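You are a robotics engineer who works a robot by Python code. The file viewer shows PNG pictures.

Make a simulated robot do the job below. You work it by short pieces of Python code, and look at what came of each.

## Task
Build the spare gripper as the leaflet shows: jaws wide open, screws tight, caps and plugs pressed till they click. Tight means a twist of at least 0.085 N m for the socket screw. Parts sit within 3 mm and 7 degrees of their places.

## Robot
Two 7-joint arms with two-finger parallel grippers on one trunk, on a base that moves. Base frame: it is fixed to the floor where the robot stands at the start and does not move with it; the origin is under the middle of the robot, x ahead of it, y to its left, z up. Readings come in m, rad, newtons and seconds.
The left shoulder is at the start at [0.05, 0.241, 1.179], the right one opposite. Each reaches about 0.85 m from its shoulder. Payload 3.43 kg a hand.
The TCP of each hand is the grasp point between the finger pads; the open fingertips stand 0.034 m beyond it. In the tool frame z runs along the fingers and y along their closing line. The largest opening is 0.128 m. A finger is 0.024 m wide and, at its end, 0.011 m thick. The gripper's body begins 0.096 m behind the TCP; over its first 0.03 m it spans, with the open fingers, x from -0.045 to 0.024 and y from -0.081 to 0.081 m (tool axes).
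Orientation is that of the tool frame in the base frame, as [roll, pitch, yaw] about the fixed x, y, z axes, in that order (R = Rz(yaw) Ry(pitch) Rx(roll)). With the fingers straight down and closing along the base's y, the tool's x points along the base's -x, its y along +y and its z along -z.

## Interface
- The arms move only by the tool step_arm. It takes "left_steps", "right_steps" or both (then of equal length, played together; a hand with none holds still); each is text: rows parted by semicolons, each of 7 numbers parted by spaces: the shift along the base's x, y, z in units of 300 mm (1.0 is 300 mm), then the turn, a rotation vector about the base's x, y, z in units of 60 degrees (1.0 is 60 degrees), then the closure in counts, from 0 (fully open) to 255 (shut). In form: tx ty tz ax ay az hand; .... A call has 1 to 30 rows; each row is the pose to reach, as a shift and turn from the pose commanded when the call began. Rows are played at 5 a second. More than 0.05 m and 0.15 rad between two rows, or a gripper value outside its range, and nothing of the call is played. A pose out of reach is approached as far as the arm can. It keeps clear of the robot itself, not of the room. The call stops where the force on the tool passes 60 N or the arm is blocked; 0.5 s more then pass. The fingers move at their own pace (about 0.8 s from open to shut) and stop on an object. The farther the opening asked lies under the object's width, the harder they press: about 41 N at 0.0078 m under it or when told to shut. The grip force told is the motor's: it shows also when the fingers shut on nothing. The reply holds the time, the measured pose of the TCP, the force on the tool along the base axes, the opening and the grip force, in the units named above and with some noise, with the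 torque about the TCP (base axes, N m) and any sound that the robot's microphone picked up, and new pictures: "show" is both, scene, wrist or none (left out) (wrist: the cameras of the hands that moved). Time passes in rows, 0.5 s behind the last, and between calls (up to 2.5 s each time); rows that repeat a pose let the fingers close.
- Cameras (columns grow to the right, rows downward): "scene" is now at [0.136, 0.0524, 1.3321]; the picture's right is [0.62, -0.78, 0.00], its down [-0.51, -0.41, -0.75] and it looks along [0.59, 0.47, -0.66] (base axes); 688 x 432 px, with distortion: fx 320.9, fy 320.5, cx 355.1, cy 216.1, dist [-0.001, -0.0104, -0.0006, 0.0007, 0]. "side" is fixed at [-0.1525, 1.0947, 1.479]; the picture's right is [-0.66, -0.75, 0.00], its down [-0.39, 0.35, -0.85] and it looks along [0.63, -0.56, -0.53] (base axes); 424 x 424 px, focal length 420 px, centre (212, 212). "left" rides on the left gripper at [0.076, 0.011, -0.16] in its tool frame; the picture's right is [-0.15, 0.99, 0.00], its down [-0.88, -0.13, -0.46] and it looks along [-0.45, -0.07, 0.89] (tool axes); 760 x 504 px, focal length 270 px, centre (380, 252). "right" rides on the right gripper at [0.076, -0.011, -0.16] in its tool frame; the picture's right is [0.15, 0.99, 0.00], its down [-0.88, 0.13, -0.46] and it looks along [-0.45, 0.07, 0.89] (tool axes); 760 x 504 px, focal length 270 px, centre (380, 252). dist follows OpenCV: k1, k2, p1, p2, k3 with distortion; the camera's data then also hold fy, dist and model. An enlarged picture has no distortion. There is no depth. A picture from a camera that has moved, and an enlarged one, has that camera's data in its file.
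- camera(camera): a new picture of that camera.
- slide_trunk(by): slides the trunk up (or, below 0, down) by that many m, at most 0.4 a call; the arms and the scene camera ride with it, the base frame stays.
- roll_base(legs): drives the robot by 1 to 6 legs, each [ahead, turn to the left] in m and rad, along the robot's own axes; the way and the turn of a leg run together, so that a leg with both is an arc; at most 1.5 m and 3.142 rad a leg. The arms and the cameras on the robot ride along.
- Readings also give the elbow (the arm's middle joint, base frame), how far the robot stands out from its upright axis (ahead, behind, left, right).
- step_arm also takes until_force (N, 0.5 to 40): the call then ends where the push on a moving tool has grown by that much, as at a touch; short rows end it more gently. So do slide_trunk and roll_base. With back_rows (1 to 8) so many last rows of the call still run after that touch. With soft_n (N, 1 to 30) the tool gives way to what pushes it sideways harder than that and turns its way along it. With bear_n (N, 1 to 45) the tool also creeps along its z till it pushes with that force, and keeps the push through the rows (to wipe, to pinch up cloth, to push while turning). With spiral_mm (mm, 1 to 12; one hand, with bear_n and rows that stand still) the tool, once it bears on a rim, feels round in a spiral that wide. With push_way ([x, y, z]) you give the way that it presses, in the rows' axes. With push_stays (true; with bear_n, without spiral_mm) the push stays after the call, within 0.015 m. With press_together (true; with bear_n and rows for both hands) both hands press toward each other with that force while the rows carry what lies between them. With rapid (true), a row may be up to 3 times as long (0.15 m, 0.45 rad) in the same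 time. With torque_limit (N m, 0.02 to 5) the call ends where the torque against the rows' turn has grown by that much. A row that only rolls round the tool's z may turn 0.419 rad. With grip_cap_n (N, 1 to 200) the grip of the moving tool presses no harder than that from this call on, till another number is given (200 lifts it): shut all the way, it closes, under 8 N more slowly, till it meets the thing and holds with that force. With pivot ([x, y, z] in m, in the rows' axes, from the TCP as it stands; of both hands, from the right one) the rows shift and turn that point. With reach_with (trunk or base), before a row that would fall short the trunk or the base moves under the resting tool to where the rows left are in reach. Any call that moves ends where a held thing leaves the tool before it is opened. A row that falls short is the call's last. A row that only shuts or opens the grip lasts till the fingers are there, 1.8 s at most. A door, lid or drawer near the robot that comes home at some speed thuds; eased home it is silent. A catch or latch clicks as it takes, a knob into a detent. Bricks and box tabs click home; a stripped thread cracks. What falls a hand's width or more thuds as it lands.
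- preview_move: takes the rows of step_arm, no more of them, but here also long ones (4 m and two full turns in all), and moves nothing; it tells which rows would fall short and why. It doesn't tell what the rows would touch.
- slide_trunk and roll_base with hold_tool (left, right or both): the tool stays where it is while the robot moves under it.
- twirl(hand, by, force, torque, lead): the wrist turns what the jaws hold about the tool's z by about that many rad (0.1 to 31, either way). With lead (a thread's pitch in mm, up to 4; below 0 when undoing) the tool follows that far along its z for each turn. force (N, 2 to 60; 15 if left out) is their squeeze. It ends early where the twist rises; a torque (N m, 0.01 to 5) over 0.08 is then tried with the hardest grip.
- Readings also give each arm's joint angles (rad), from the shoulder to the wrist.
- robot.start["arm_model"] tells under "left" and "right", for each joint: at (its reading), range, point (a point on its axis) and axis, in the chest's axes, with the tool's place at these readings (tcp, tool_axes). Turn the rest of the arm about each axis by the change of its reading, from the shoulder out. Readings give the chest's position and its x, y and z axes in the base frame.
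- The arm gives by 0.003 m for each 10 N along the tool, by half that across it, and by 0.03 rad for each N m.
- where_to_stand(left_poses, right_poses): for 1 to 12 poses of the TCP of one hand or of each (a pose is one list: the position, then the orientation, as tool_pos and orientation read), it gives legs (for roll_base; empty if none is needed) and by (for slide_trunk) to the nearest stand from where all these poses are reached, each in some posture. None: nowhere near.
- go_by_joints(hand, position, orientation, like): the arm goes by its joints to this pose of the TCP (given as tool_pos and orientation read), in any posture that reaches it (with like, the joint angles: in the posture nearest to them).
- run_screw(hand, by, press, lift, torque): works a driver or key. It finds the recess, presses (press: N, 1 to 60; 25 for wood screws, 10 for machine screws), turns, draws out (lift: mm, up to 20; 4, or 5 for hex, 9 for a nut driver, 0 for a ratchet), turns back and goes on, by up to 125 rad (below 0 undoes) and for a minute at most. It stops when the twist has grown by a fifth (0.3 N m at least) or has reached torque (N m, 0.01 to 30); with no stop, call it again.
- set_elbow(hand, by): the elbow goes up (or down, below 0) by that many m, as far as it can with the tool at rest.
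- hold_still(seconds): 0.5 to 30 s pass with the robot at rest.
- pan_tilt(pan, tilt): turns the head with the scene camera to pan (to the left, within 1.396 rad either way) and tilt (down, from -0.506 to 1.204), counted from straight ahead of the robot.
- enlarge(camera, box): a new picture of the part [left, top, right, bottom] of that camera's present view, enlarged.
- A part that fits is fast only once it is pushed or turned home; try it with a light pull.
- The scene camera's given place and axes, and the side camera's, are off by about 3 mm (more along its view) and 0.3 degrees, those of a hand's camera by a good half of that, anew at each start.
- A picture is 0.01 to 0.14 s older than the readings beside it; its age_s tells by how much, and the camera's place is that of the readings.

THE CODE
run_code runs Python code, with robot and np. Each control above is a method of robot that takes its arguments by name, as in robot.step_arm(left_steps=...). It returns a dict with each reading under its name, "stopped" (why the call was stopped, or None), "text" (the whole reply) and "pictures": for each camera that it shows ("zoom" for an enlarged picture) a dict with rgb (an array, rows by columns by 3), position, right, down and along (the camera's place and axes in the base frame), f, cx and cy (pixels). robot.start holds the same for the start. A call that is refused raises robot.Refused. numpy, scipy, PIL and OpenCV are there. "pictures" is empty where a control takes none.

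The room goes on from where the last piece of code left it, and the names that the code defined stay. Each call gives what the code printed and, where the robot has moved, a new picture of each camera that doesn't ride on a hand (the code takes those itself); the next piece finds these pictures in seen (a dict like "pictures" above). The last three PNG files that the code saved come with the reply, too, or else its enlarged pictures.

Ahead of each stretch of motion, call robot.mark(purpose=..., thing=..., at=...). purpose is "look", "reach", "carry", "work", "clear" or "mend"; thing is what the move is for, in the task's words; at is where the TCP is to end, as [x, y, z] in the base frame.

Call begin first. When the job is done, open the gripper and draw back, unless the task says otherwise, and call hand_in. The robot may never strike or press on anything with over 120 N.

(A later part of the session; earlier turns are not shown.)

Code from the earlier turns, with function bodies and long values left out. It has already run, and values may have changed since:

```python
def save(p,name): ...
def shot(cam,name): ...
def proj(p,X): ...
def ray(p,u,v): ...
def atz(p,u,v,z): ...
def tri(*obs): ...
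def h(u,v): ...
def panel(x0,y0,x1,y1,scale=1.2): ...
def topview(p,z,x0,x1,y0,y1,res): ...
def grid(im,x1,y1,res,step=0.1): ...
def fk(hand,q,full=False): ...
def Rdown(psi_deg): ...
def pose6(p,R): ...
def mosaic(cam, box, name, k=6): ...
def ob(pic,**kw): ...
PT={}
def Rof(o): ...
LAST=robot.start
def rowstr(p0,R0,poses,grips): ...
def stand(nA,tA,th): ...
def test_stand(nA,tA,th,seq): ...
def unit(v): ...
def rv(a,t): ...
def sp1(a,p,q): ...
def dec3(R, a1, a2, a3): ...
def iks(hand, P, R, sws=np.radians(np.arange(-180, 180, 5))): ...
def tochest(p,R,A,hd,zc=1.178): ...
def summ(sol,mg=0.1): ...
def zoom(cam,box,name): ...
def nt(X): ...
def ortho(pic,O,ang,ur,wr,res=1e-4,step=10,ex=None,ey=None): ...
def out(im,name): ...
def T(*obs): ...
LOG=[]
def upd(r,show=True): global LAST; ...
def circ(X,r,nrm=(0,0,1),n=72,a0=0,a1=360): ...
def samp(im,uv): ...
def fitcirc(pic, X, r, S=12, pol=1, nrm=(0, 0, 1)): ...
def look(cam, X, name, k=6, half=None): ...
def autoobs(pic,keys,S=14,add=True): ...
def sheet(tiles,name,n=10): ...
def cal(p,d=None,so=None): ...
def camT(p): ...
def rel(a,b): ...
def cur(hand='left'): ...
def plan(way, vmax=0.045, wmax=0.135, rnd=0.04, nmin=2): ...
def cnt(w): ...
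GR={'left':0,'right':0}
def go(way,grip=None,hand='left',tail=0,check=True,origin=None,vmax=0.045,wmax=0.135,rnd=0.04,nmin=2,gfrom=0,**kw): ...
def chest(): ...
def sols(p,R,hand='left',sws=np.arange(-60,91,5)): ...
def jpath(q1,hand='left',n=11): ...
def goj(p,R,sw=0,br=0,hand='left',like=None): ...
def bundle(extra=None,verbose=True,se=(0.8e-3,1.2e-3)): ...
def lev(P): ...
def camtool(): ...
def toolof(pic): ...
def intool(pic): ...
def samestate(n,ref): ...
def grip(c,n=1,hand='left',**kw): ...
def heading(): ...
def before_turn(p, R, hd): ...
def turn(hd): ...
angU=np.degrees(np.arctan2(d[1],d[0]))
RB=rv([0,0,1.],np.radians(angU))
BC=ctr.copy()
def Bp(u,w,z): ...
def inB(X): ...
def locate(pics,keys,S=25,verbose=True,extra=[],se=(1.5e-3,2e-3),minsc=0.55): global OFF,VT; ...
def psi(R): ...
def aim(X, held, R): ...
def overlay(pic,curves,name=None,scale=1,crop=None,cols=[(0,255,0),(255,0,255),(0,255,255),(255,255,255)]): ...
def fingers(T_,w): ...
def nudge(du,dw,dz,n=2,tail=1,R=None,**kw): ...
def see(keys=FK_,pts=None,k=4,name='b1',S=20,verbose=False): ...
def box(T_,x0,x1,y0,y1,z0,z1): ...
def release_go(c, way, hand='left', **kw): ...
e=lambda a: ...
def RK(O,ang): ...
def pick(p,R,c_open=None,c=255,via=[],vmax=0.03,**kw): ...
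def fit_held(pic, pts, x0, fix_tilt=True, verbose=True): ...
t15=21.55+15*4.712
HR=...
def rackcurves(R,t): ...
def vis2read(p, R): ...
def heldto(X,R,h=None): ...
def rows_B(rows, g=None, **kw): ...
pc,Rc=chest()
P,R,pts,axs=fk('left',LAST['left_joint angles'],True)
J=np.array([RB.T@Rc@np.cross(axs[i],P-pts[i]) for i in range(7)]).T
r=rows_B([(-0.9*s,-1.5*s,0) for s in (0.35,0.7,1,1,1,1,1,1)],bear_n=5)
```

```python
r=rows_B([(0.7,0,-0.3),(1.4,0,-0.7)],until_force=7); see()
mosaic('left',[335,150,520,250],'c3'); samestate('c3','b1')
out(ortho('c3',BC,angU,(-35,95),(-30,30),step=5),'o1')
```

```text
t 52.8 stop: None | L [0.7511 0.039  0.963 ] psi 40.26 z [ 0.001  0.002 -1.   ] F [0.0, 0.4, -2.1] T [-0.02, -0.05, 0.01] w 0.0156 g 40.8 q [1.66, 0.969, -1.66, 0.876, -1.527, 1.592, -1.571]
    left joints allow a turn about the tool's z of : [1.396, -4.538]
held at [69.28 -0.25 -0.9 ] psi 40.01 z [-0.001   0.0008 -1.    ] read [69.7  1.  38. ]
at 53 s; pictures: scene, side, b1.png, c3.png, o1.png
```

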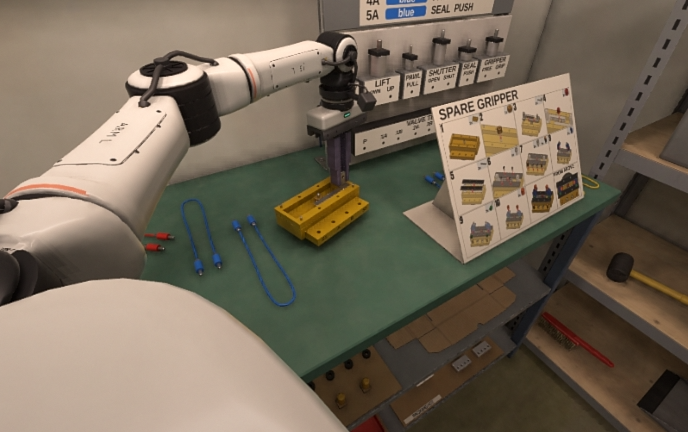

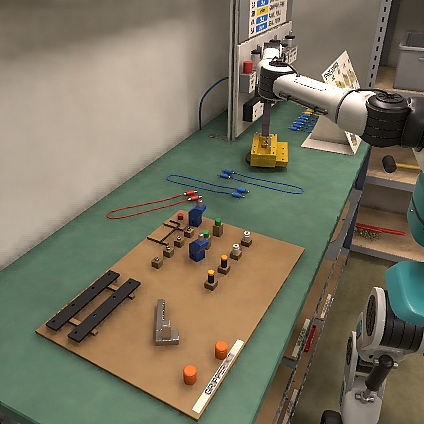

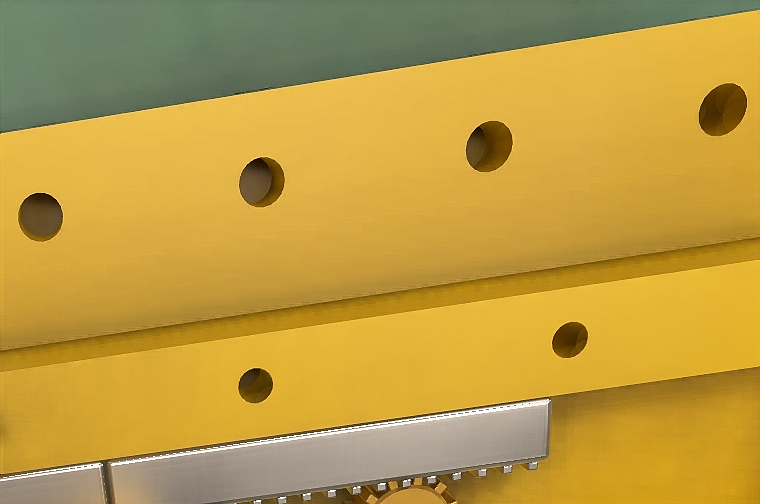

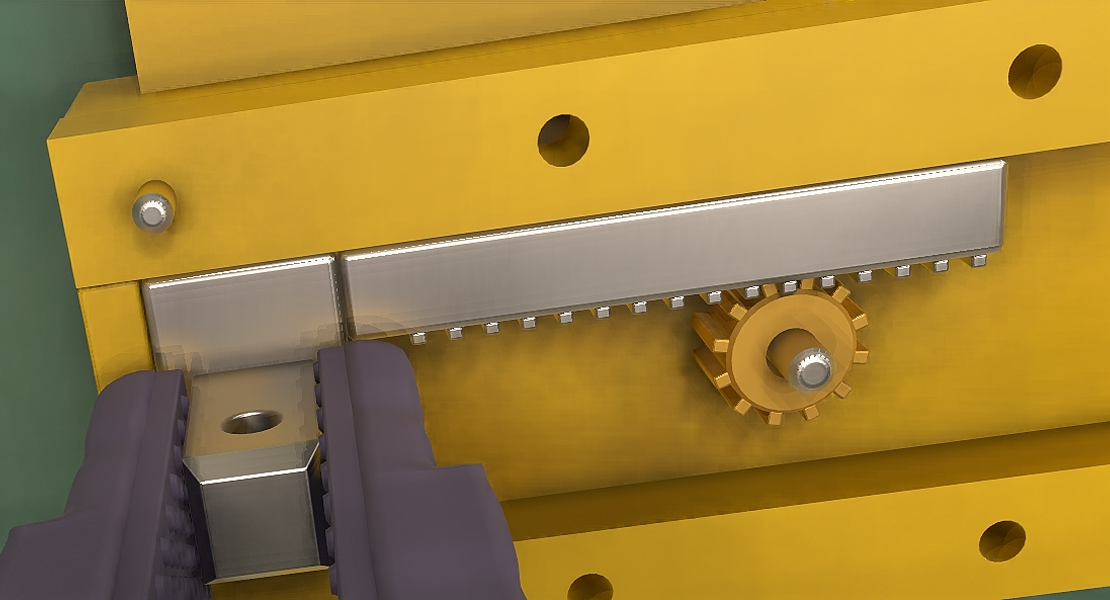

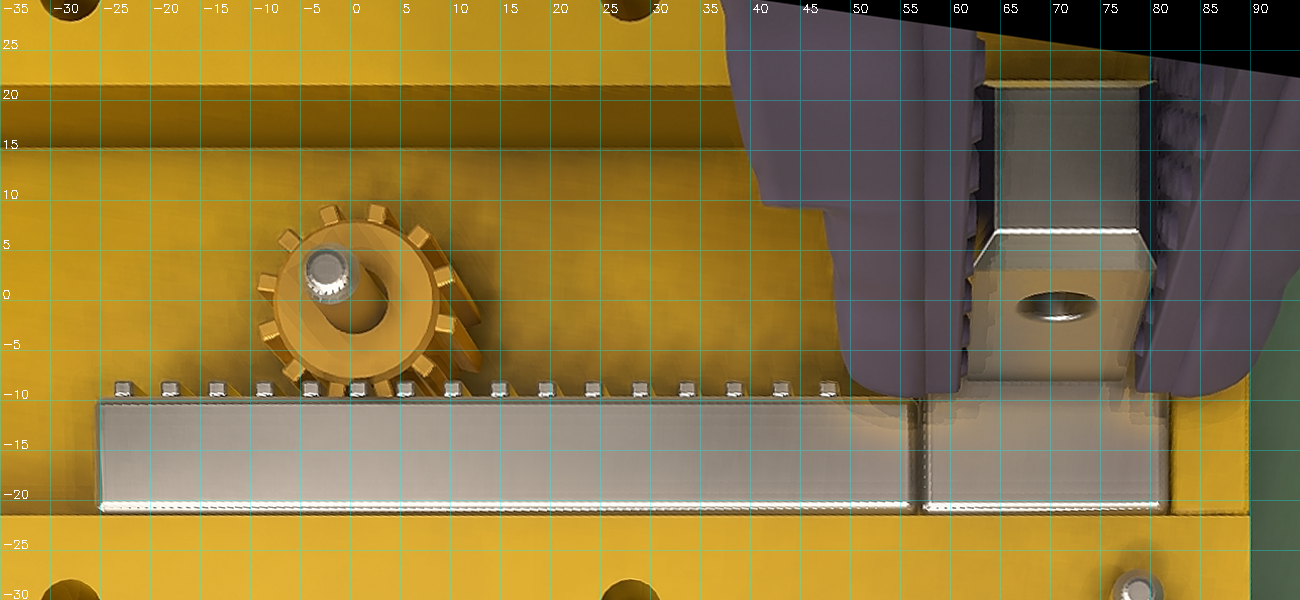

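```python
postB=np.array([0.2944,0.8062,0.8813]); angB=-38.1
p1,R1=before_turn([postB[0],postB[1],1.02],angB+90,18); print(p1,nt(p1),summ(sols(p1,R1)))
robot.mark(purpose='clear',thing='rack',at=[float(v) for v in cur()[0]+[0,0,0.06]])
r=release_go(cnt(0.036),[(cur()[0]+[0,0,0.055],None),(p1,R1)])
look('scene',Bp(20,0,0),'b2')
robot.mark(purpose='reach',thing='second rack',at=[0.294,0.806,0.921])
r=turn(18)
f=RK(postB,angB)
look('left',[postB,f(0,0,34),f(95,21,0),f(-12,21,0),f(-12,-21,0),PT['or1']],'c1')
```

```text
[0.6942 0.0806 1.02  ] [ 0.673 -0.19   1.02 ]  s0w1:[-15,15] s0w0:[-15,15] s1w1:[10,60] s1w0:[10,60]
t 56.0 stop: None | L [0.6948 0.0796 1.0201] psi -21.52 z [ 0.003 -0.001 -1.   ] F [-0.5, -0.2, 0.5] T [0.02, -0.03, -0.04] w 0.0357 g 0.0 q [1.772, 1.208, -1.59, 1.318, -1.548, 1.749, -2.443]
    left joints allow a turn about the tool's z of : [0.524, -5.411]
t 59.6 stop: None | L [0.2958 0.8069 1.0215] psi 51.83 z [ 0.004  0.002 -1.   ] F [0.2, -0.9, -0.8] T [0.02, -0.01, -0.01] w 0.0357 g 0.0 q [1.77, 1.21, -1.588, 1.319, -1.546, 1.751, -2.44]
heading 17.956619356738223 [0.072 0.159 1.178]
at 60 s; pictures: scene, side, b2.png, c1.png
```

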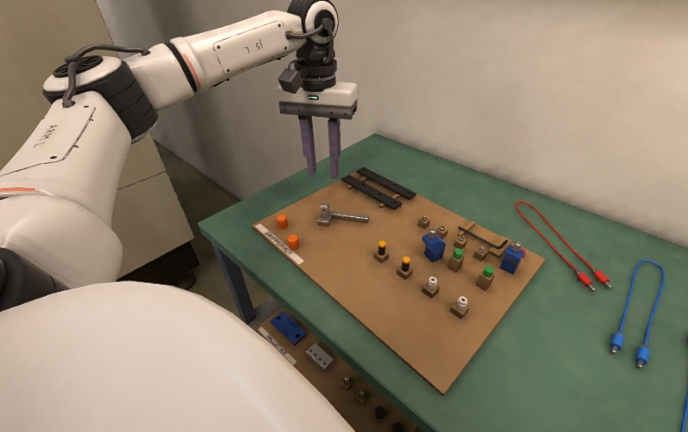

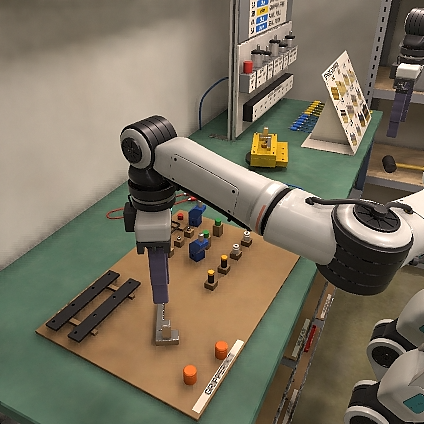

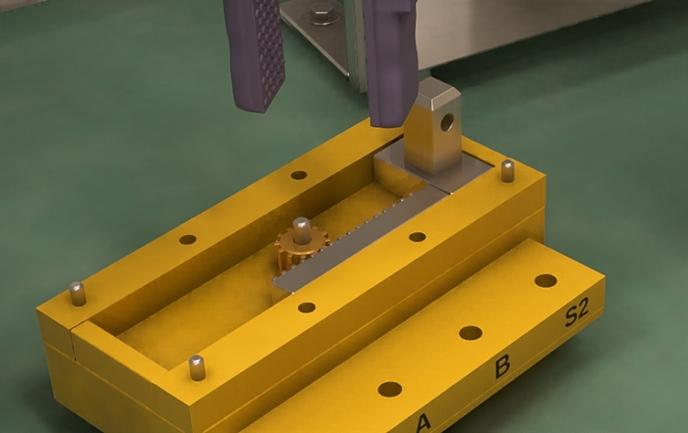

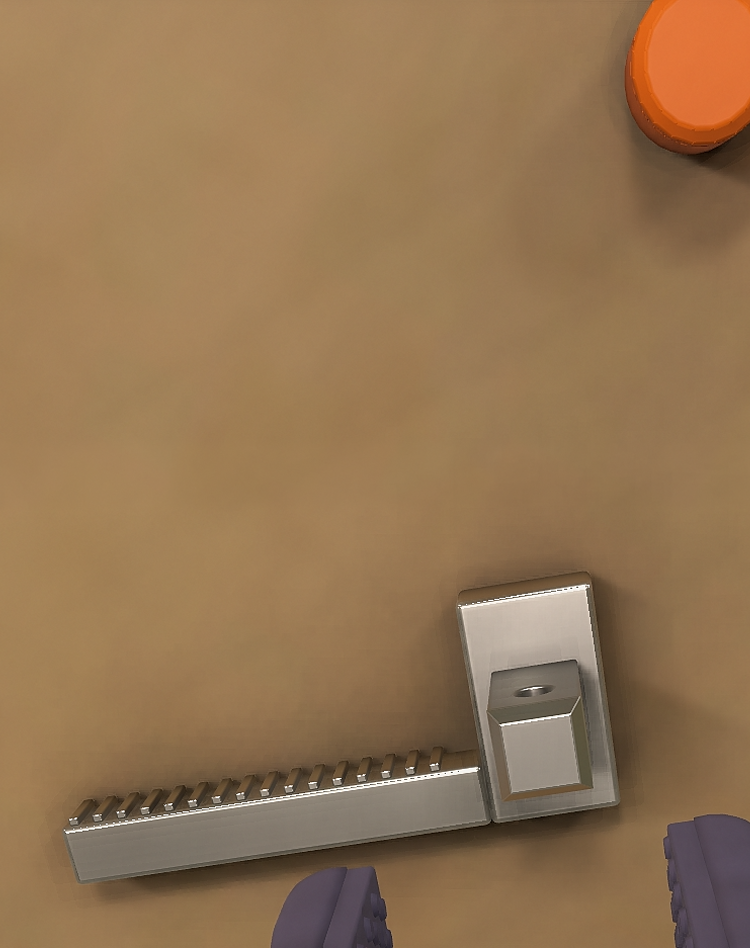

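```python
p=cal('c1'); t0_=atz(p,434.5,768,0.8813); t15_=atz(p,74,821,0.8813); d=t15_-t0_; angB=np.degrees(np.arctan2(d[1],d[0])); print(angB,np.linalg.norm(d))
pp=np.mean([atz(p,*uv,0.9153) for uv in [(501,724),(570,713),(579,784),(511,792)]],0); print(pp, t0_-0.02155*e(angB)-0.0082*e(angB+90))
VT=toolof('c1'); OFF=cur()[0]-VT[0]; print(VT[0],psi(VT[1]),OFF)
postB=np.array([pp[0],pp[1],0.8813]); f=RK(postB,angB)
pt_,Rt_=vis2read(postB+[0,0,0.040],angB+90)
r=pick(pt_,Rt_)
look('left',[postB,f(0,0,34),f(95,21,0),f(-12,21,0),f(-12,-21,0)],'c2')
```

```text
-38.1789503766001 0.07028265728386962
[0.2914 0.8069 0.9153] [0.2918 0.8076 0.8813]
[0.2945 0.8084 1.022 ] 51.60125419134181 [ 0.0013 -0.0015 -0.0005]
t 61.7 stop: None | L [0.295  0.8048 0.9195] psi 51.83 z [ 0.002  0.004 -1.   ] F [-0.5, 0.9, 0.4] T [0.0, 0.01, 0.03] w 0.0155 g 41.3 q [1.566, 1.241, -1.632, 1.368, -1.562, 1.503, -2.424]
    left_mean force : [-0.2, 0.07, 0.05]
    right_mean force : [0.17, 0.16, 0.01]
    left joints allow a turn about the tool's z of : [0.524, -5.411]
at 62 s; pictures: scene, side, c2.png
```

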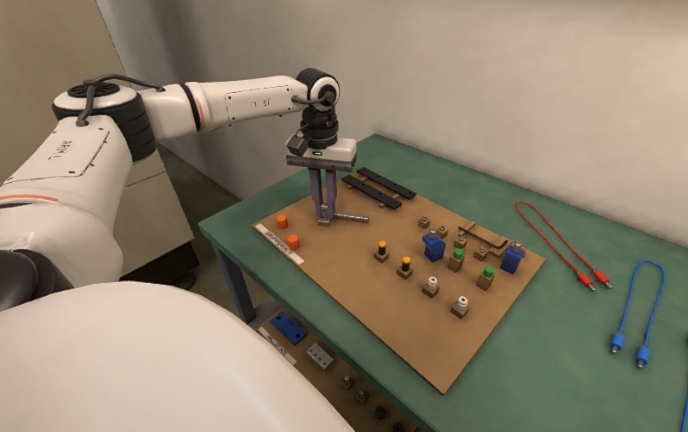

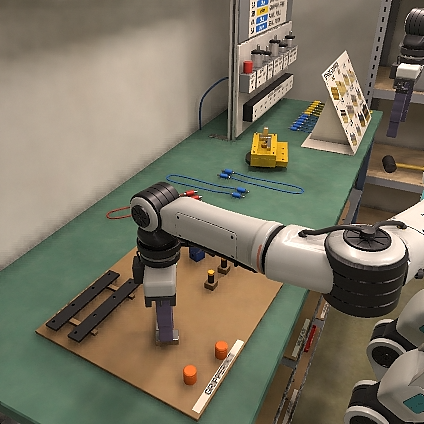

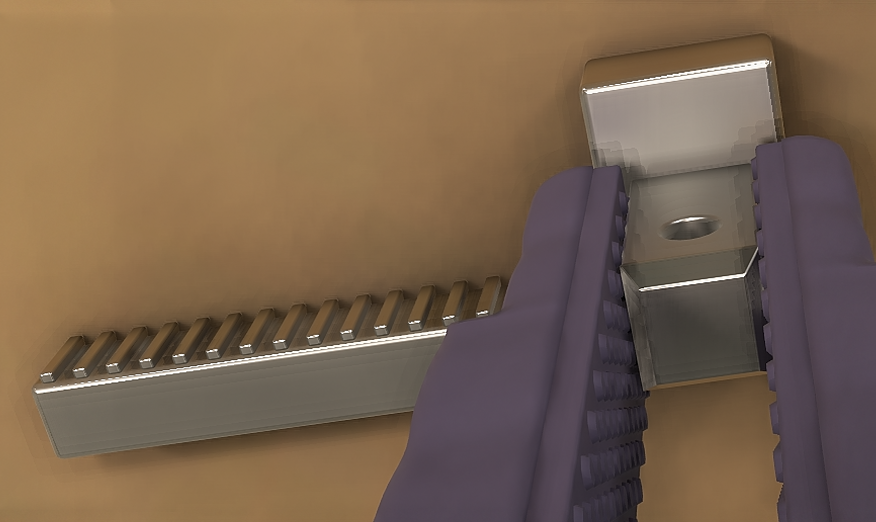

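```python
RrB=np.array([[0,-1,0],[-1,0,0],[0,0,-1.]]).T
HR=fit_held('c2',[((21.55+4*4.712,8.2,0),(415,325.5)),((t15,8.2,0),(47,378)),((21.55+9*4.712,8.2,0),(246.5,350)),((0,-8,21),(690,228)),((6,-6,34),(639,290.5)),((-6,-6,34),(745,276.5))],(RrB,np.array([0,0,0.04])))
held=HR[1].copy()
robot.mark(purpose='carry',thing='second rack',at=[float(v) for v in Bp(-69,0,40)])
pB=Bp(-69,0,100); p1,R1=before_turn(pB,40,-45); print(p1,summ(sols(p1,R1)))
r=go([(cur()[0]+[0,0,0.085],None),(p1,R1)])
r=turn(-45)
see(S=25,verbose=True)
mosaic('left',[235,150,425,275],'c3'); samestate('c3','b1')
overlay(intool('c3'),rackcurves(*HR),'o1',scale=1.2,cols=[(0,255,0)])
```

```text
held t [-0.37 -0.3  40.3 ] rot deg [ 0.21 -0.29 -0.42] res [ 0.   0.2  0.2 -0.  -0.  -0.4 -0.2 -1.6 -0.3  1.4  0.2  0.3]
[0.3298 0.7449 1.025 ]  s0w1:[-15,20] s0w0:[-15,20] s1w1:[10,50] s1w0:[10,50]
t 64.4 stop: None | L [0.3285 0.7452 1.025 ] psi -257.00 z [ 0.005 -0.005 -1.   ] F [-0.4, -0.3, -2.4] T [0.01, 0.07, 0.05] w 0.0155 g 40.7 q [1.749, 1.138, -1.552, 1.44, -1.517, 1.756, -1.349]
    left joints allow a turn about the tool's z of : [1.571, -4.363]
t 67.9 stop: None | L [0.6612 0.1263 1.0264] psi 38.25 z [ 0.003 -0.004 -1.   ] F [-0.4, 0.1, -2.2] T [0.06, 0.06, -0.01] w 0.0155 g 40.3 q [1.749, 1.136, -1.552, 1.442, -1.52, 1.756, -1.347]
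heading -46.73840441832574 [0.071 0.158 1.177]
locate left ['S1', 'A', 'B', 'S2', 'hFL', 'hFR'] rms 0.07 max 0.14 E [-1.1  1.8 -0.8 -0.2 -1.1  0.7]
  tool [0.6584 0.1268 1.0276] inB [-57.16 -13.56 102.64] psi 38.04 z [-0.0002 -0.0056 -1.    ] OFF [ 2.8 -0.5 -1.2]
held at [-56.67 -13.35  62.35] psi 38.04 z [ 0.0042 -0.0037 -1.    ] read [-55.  -11.8 101.4]
at 68 s; pictures: scene, side, b1.png, c3.png, o1.png
```

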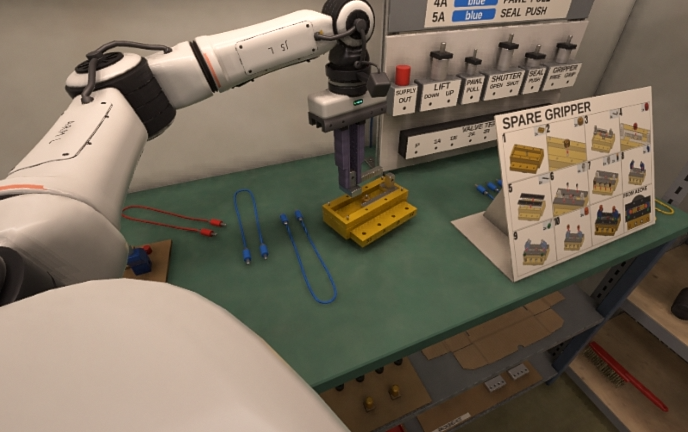

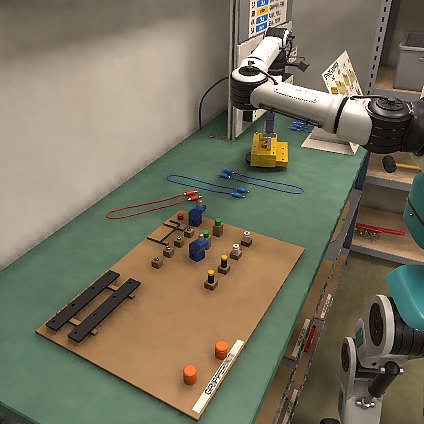

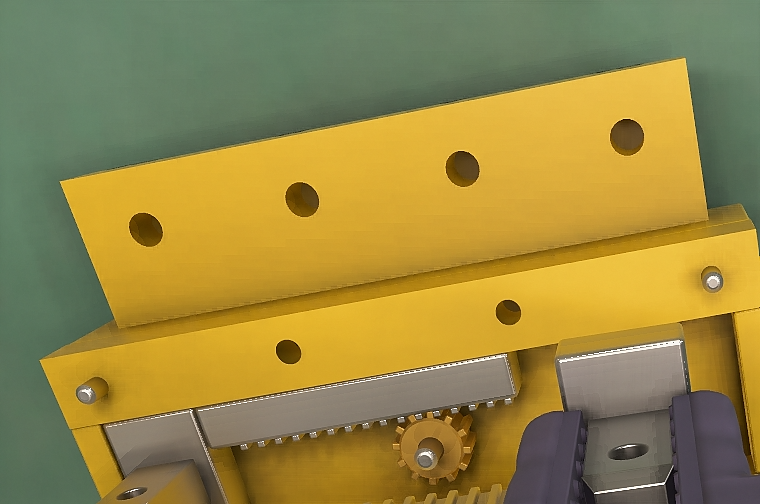

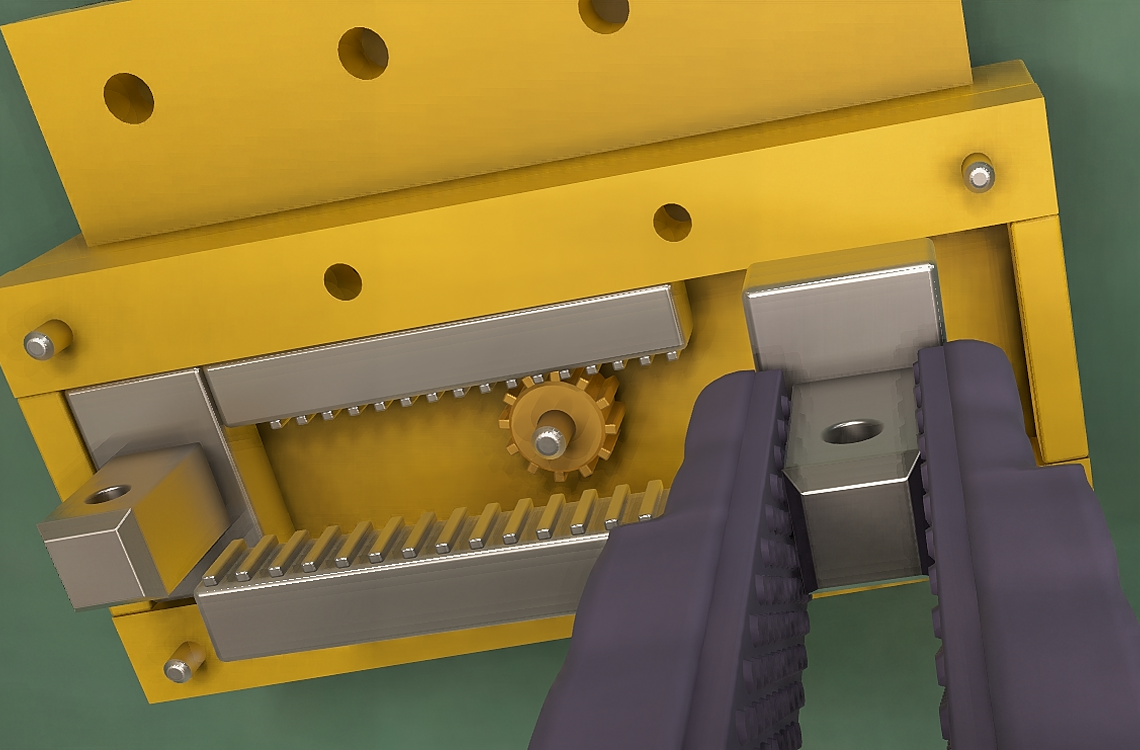

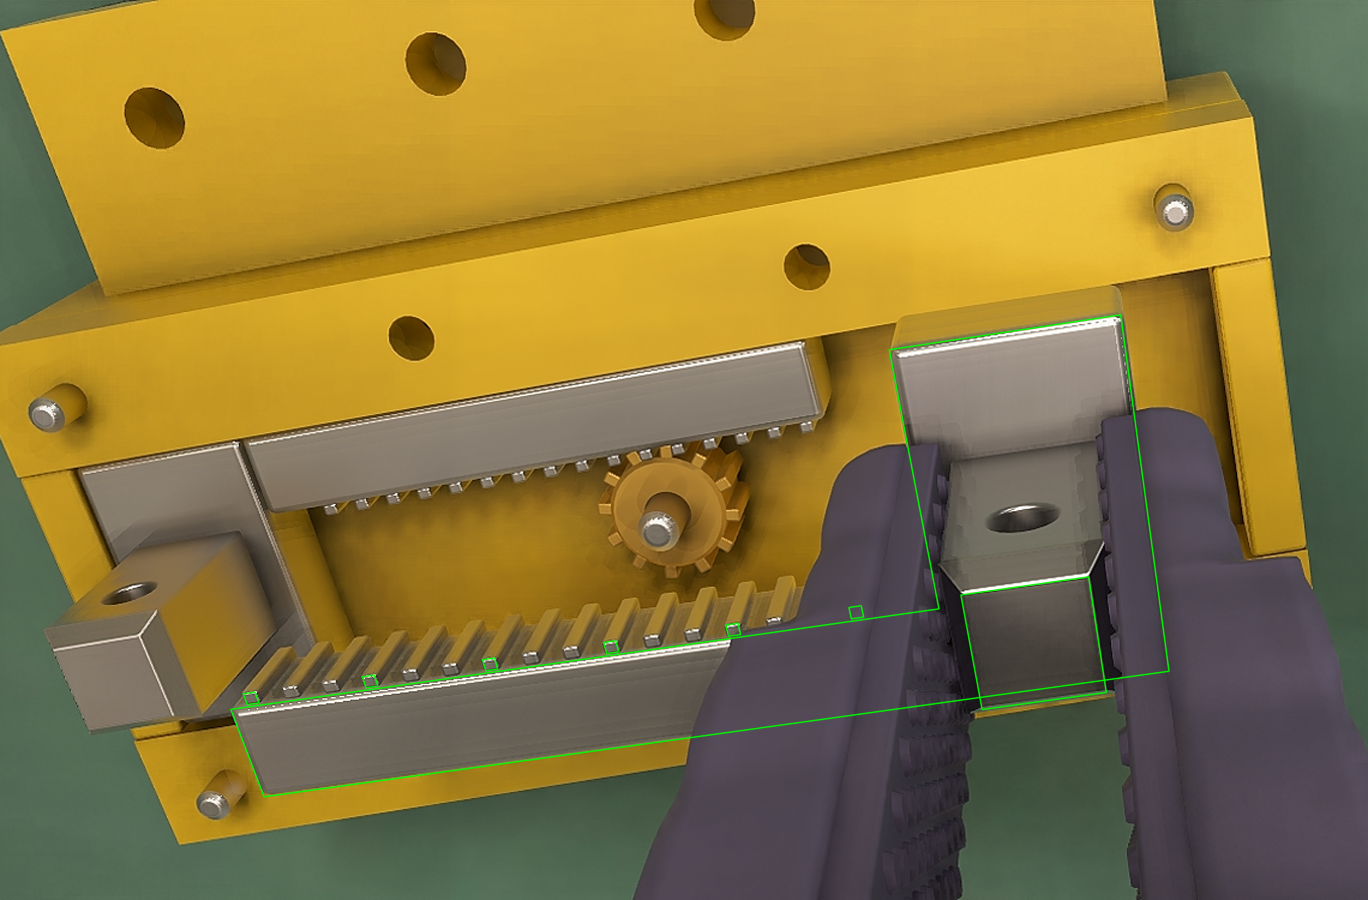

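```python
Rt=RB@HR[0].T; print(psi(Rt))
r=go([heldto(Bp(-68.5,0,35),Rt),heldto(Bp(-68.5,0,14.5),Rt)],vmax=0.025,tail=1,rnd=0.02); see()
```

```text
39.537056076778015
t 69.0 stop: None | L [0.6618 0.1429 0.9789] psi 39.63 z [-0.002  0.002 -1.   ] F [0.1, 0.1, -2.9] T [0.02, 0.08, 0.0] w 0.0155 g 40.9 q [1.662, 1.196, -1.573, 1.482, -1.545, 1.656, -1.347]
    left joints allow a turn about the tool's z of : [1.571, -4.363]
held at [-67.57  -0.18  15.5 ] psi 39.40 z [-0.002  -0.0046 -1.    ] read [-67.3  -0.7  53.9]
at 69 s; pictures: scene, side, b1.png
```

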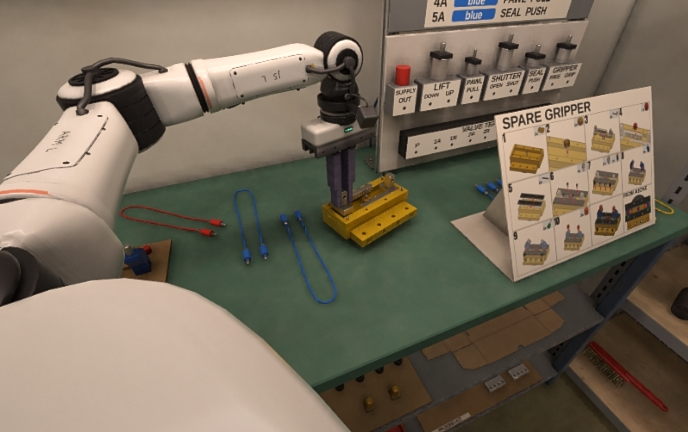

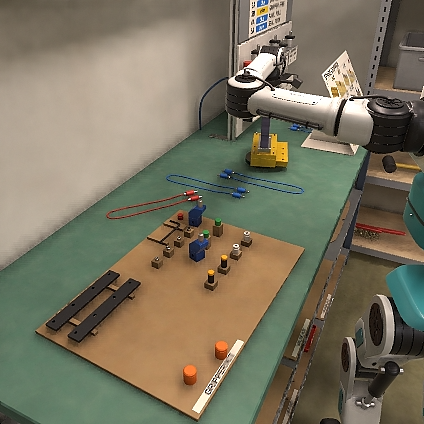

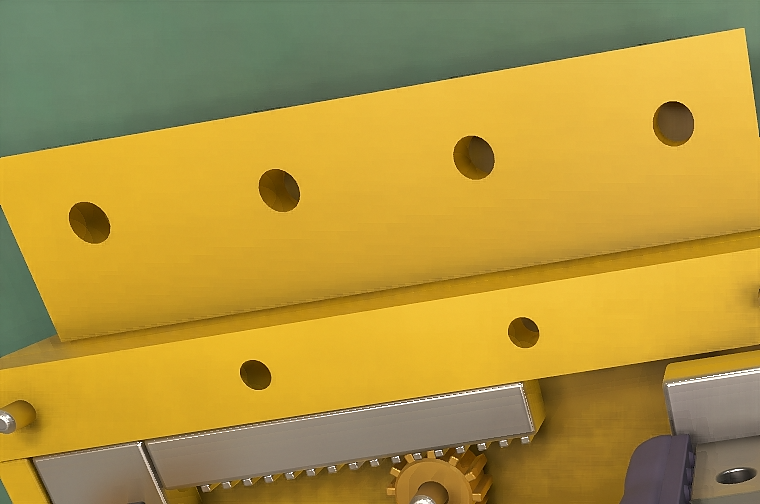

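```python
r=rows_B([(-0.6,0.1,0)]*11,bear_n=5); see()
```

```text
t 71.4 stop: None | L [0.6615 0.1431 0.9748] psi 39.63 z [-0.002  0.001 -1.   ] F [0.8, 0.6, 3.2] T [-0.02, 0.07, 0.02] w 0.0155 g 41.0 q [1.653, 1.199, -1.573, 1.485, -1.545, 1.646, -1.349]
    left_mean force : [0.32, 0.65, 1.83]
    right_mean force : [0.06, 0.01, -0.06]
    left joints allow a turn about the tool's z of : [1.571, -4.363]
held at [-68.48  -0.28  12.01] psi 39.39 z [-0.0004 -0.0045 -1.    ] read [-67.6  -0.8  49.8]
at 71 s; pictures: scene, side, b1.png
```

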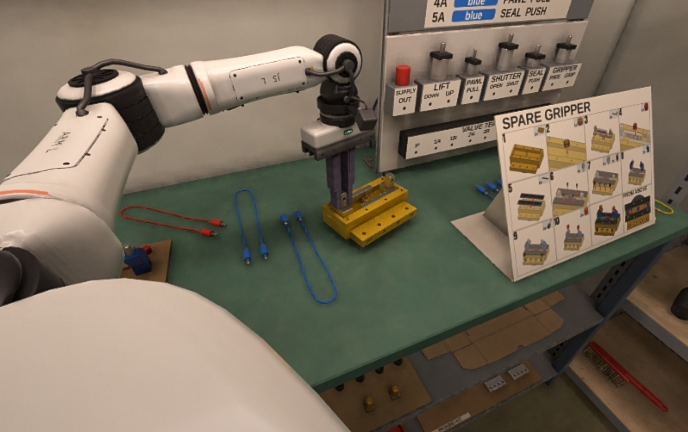

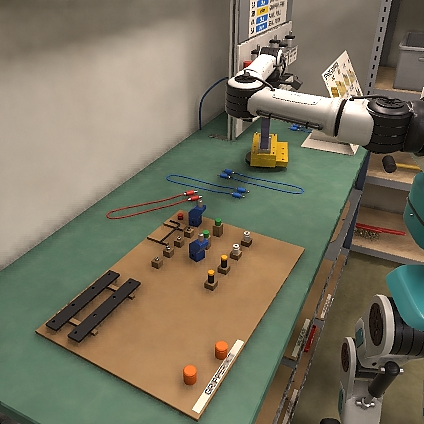

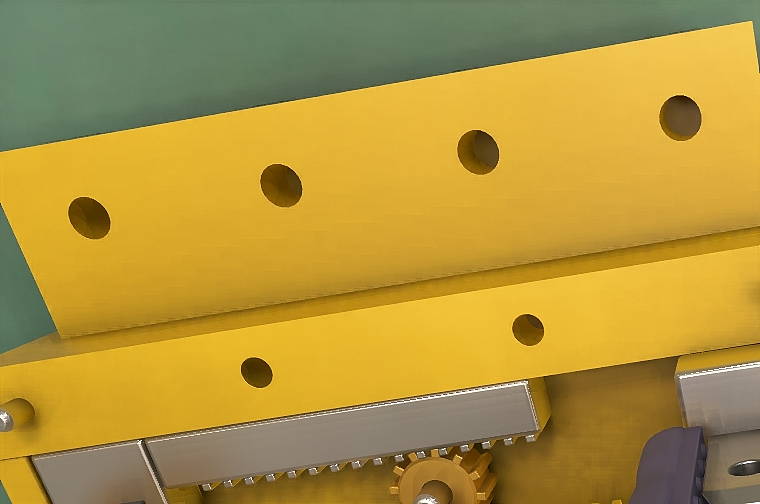

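```python
r=rows_B([(0,0.65*s,0) for s in (0.5,1,1,1,1,1,1,1,1)],bear_n=5); see()
mosaic('left',[235,150,425,275],'c3'); samestate('c3','b1')
```

```text
t 73.4 stop: None | L [0.6615 0.1431 0.9748] psi 39.63 z [-0.002  0.001 -1.   ] F [1.2, 1.0, 3.4] T [0.0, 0.09, -0.02] w 0.0155 g 41.5 q [1.653, 1.199, -1.573, 1.485, -1.545, 1.646, -1.347]
    left_mean force : [0.75, 0.21, 2.78]
    right_mean force : [-0.13, -0.11, -0.22]
    left joints allow a turn about the tool's z of : [1.571, -4.363]
held at [-68.48  -0.29  11.98] psi 39.40 z [-0.0002 -0.0047 -1.    ] read [-67.6  -0.8  49.8]
at 73 s; pictures: scene, side, b1.png, c3.png
```

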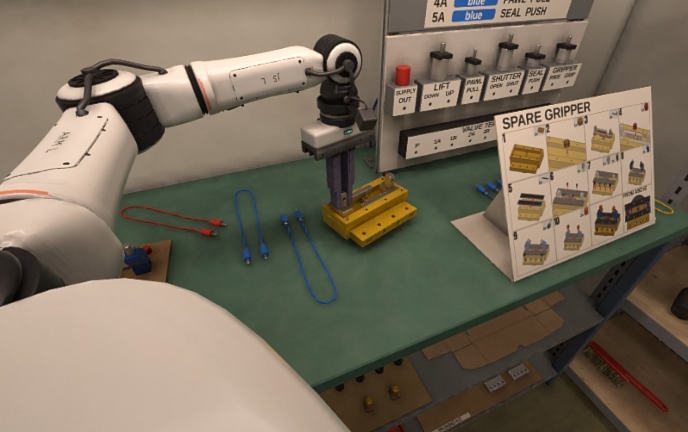

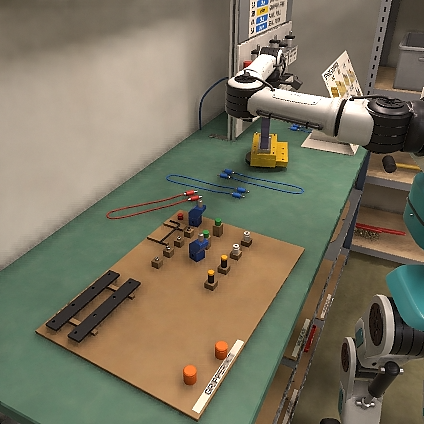

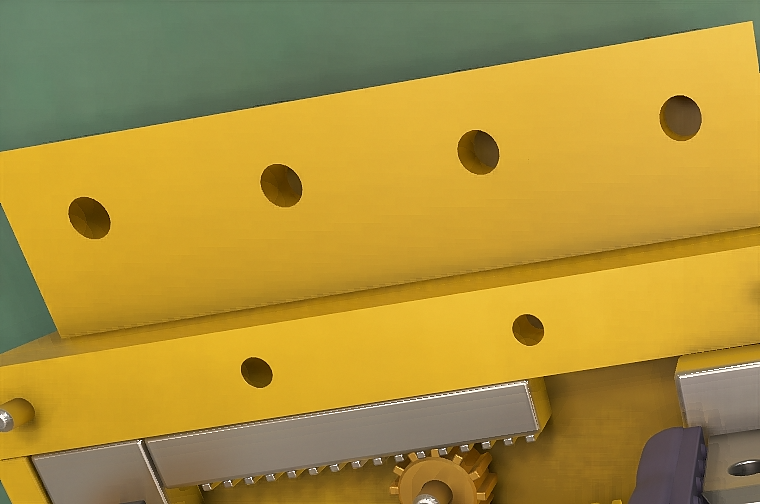

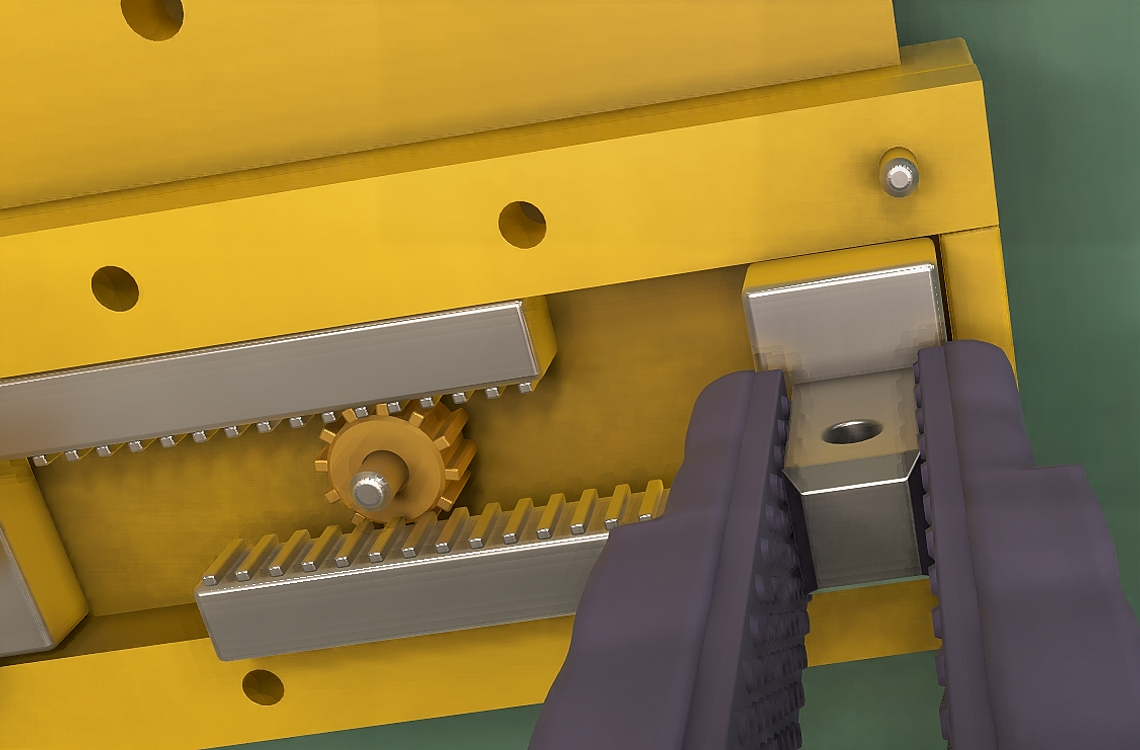

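```python
r=rows_B([(0,1.3*s,0) for s in (0.4,0.7,1,1,1,1,1,1,1,1)],bear_n=5); see()
```

```text
t 75.8 stop: None | L [0.6629 0.1447 0.9598] psi 39.63 z [-0.002  0.001 -1.   ] F [-2.3, -0.7, -0.2] T [0.08, 0.08, 0.01] w 0.0155 g 41.0 q [1.625, 1.201, -1.58, 1.484, -1.553, 1.613, -1.351]
    left_mean force : [-0.8, -0.78, -2.46]
    right_mean force : [-0.02, 0.17, 0.17]
    left joints allow a turn about the tool's z of : [1.571, -4.363]
held at [-68.09   0.83  -1.76] psi 39.43 z [-0.0008 -0.0046 -1.    ] read [-68.    1.3  34.8]
at 76 s; pictures: scene, side, b1.png
```

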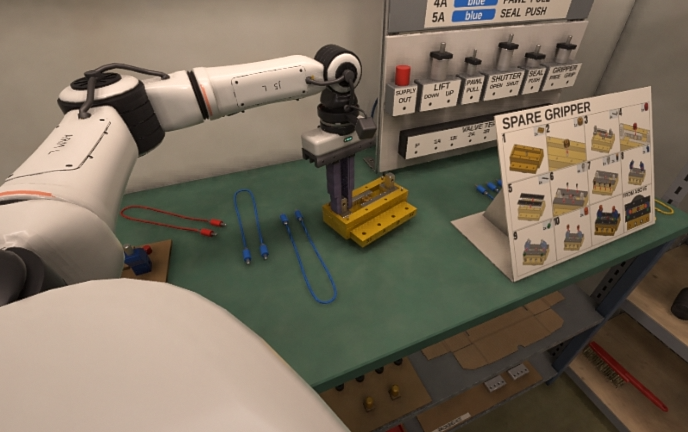

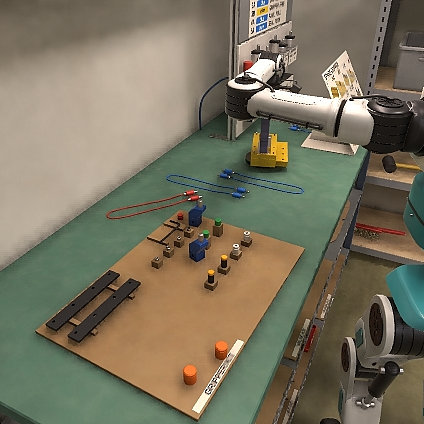

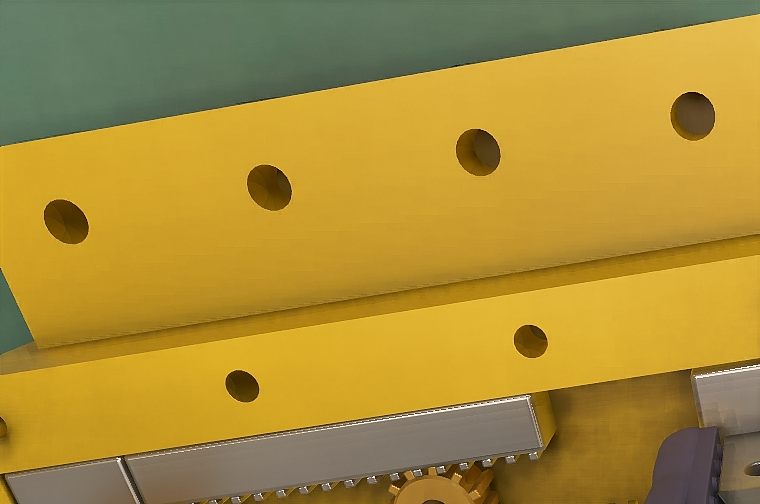

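```python
r=rows_B([(-0.6,-0.3,0.1),(-1.2,-0.6,0.2)],until_force=7); see()
mosaic('left',[205,150,425,275],'c3'); samestate('c3','b1')
out(ortho('c3',BC+[0,0,-0.0012],angU,(-95,90),(-30,30),step=5,res=1.4e-4),'o1')
```

```text
t 76.5 stop: None | L [0.6618 0.1451 0.9618] psi 39.63 z [ 0.001  0.003 -1.   ] F [0.1, -1.1, -1.1] T [0.09, -0.01, 0.02] w 0.0155 g 41.2 q [1.625, 1.206, -1.58, 1.496, -1.557, 1.614, -1.346]
    left joints allow a turn about the tool's z of : [1.571, -4.363]
held at [-69.27   0.83  -1.92] psi 39.38 z [ 0.0005 -0.0016 -1.    ] read [-69.    0.7  36.8]
at 77 s; pictures: scene, side, b1.png, c3.png, o1.png
```

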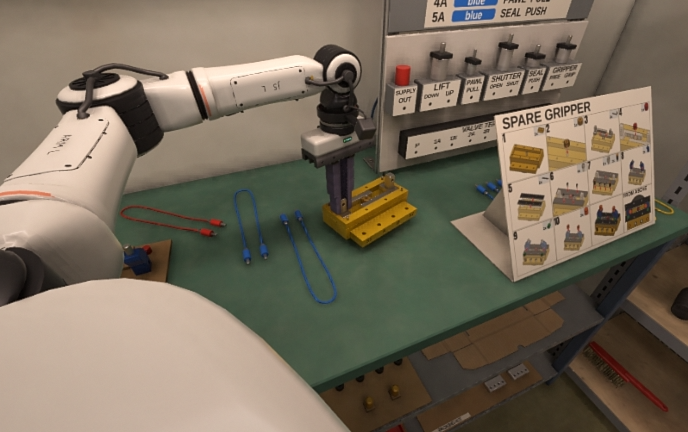

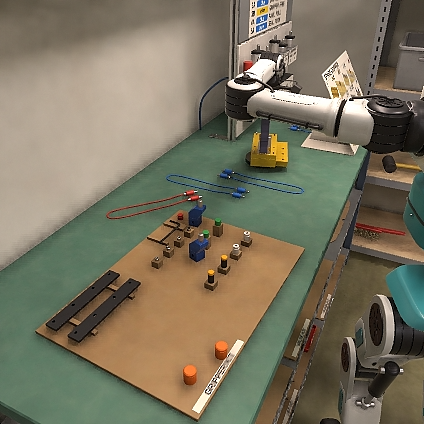

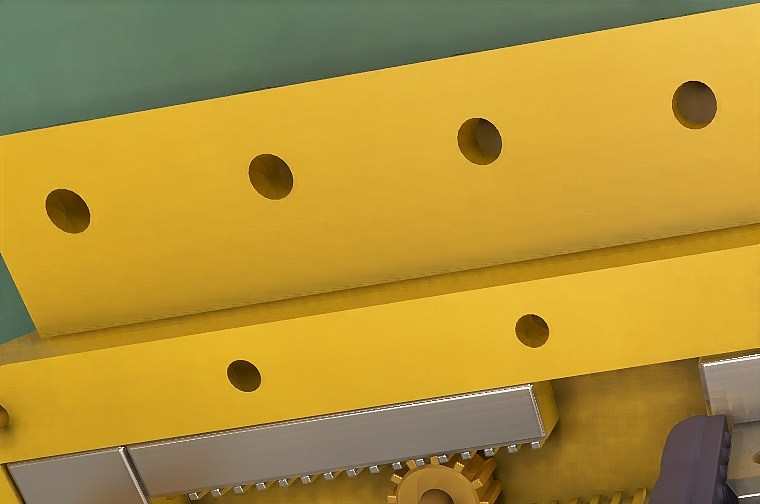

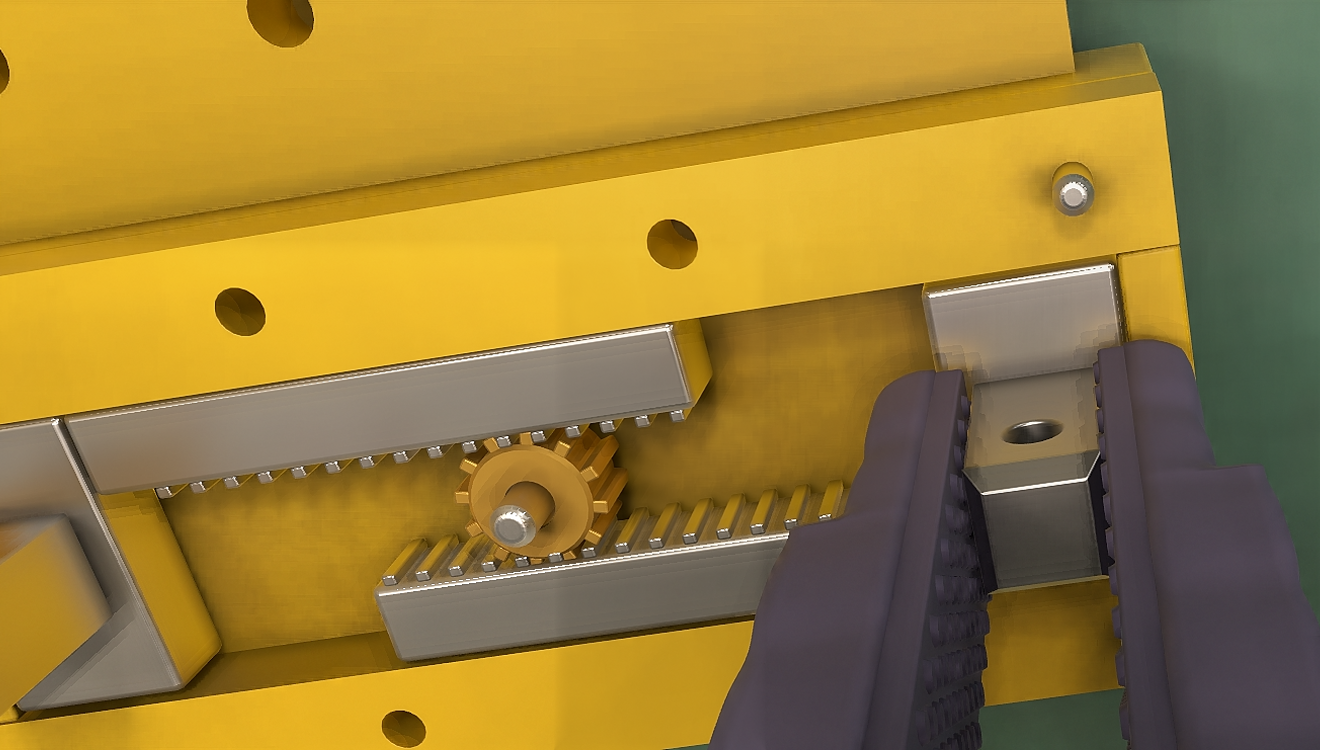

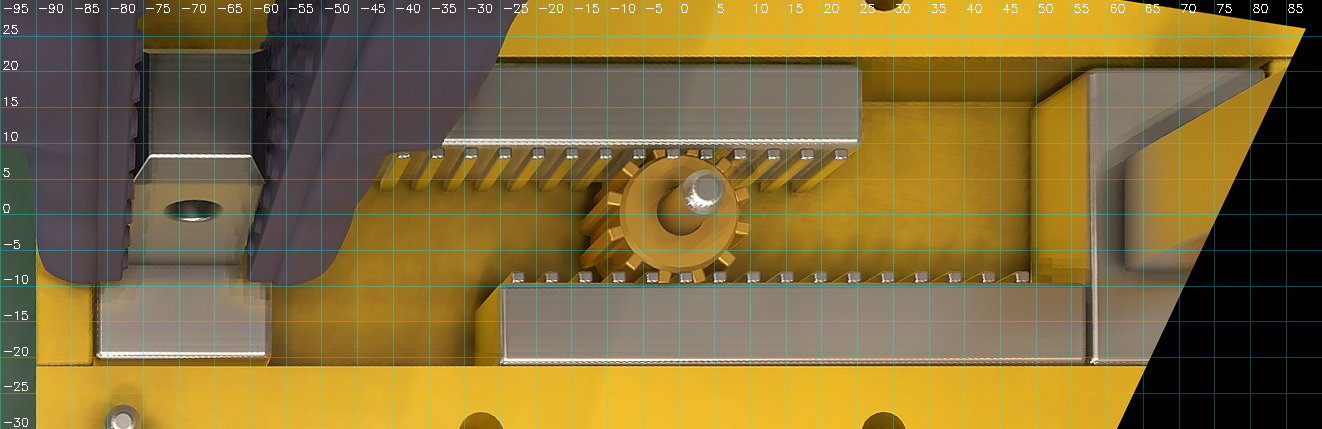

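```python
out(np.hstack([ortho(p,[PT['red'][0],PT['red'][1],0.8693],0,(-110,40),(-60,110),res=2.5e-4) for p in ['H1kit','S0kit']]),'o1')
def prev(way,**kw):
    p0,R0=cur(); w=[(np.array(p,float),Rdown(R) if np.isscalar(R) else R) for p,R in way]
    print(robot.preview_move(left_steps=rowstr(p0,R0,w,[0]*len(w)))['text'])
for ps in [20,60,110]:
    print(ps,summ(sols(PT['red']+[0,0,0.023],ps)))
    prev([(cur()[0]+[0,0,0.06],40),([0.6,0.535,1.01],ps),([0.6,0.535,0.905],ps),([0.6,0.535,1.01],ps),(Bp(0,0,90),40),(Bp(0,0,35),40)])
```

```text
20  s0w1:[-30,-20] s0w0:[-30,-20] s1w1:[-30,65] s1w0:[-30,75]
every row is in reach
60  s0w1:[-30,-20] s0w0:[-30,-20] s1w1:[-30,90] s1w0:[-30,75]
every row is in reach
110  s0w1:[-30,-20] s0w0:[-30,-20] s1w1:[-30,90] s1w0:[-30,75]
every row is in reach
at 77 s; pictures: scene, side, o1.png
```

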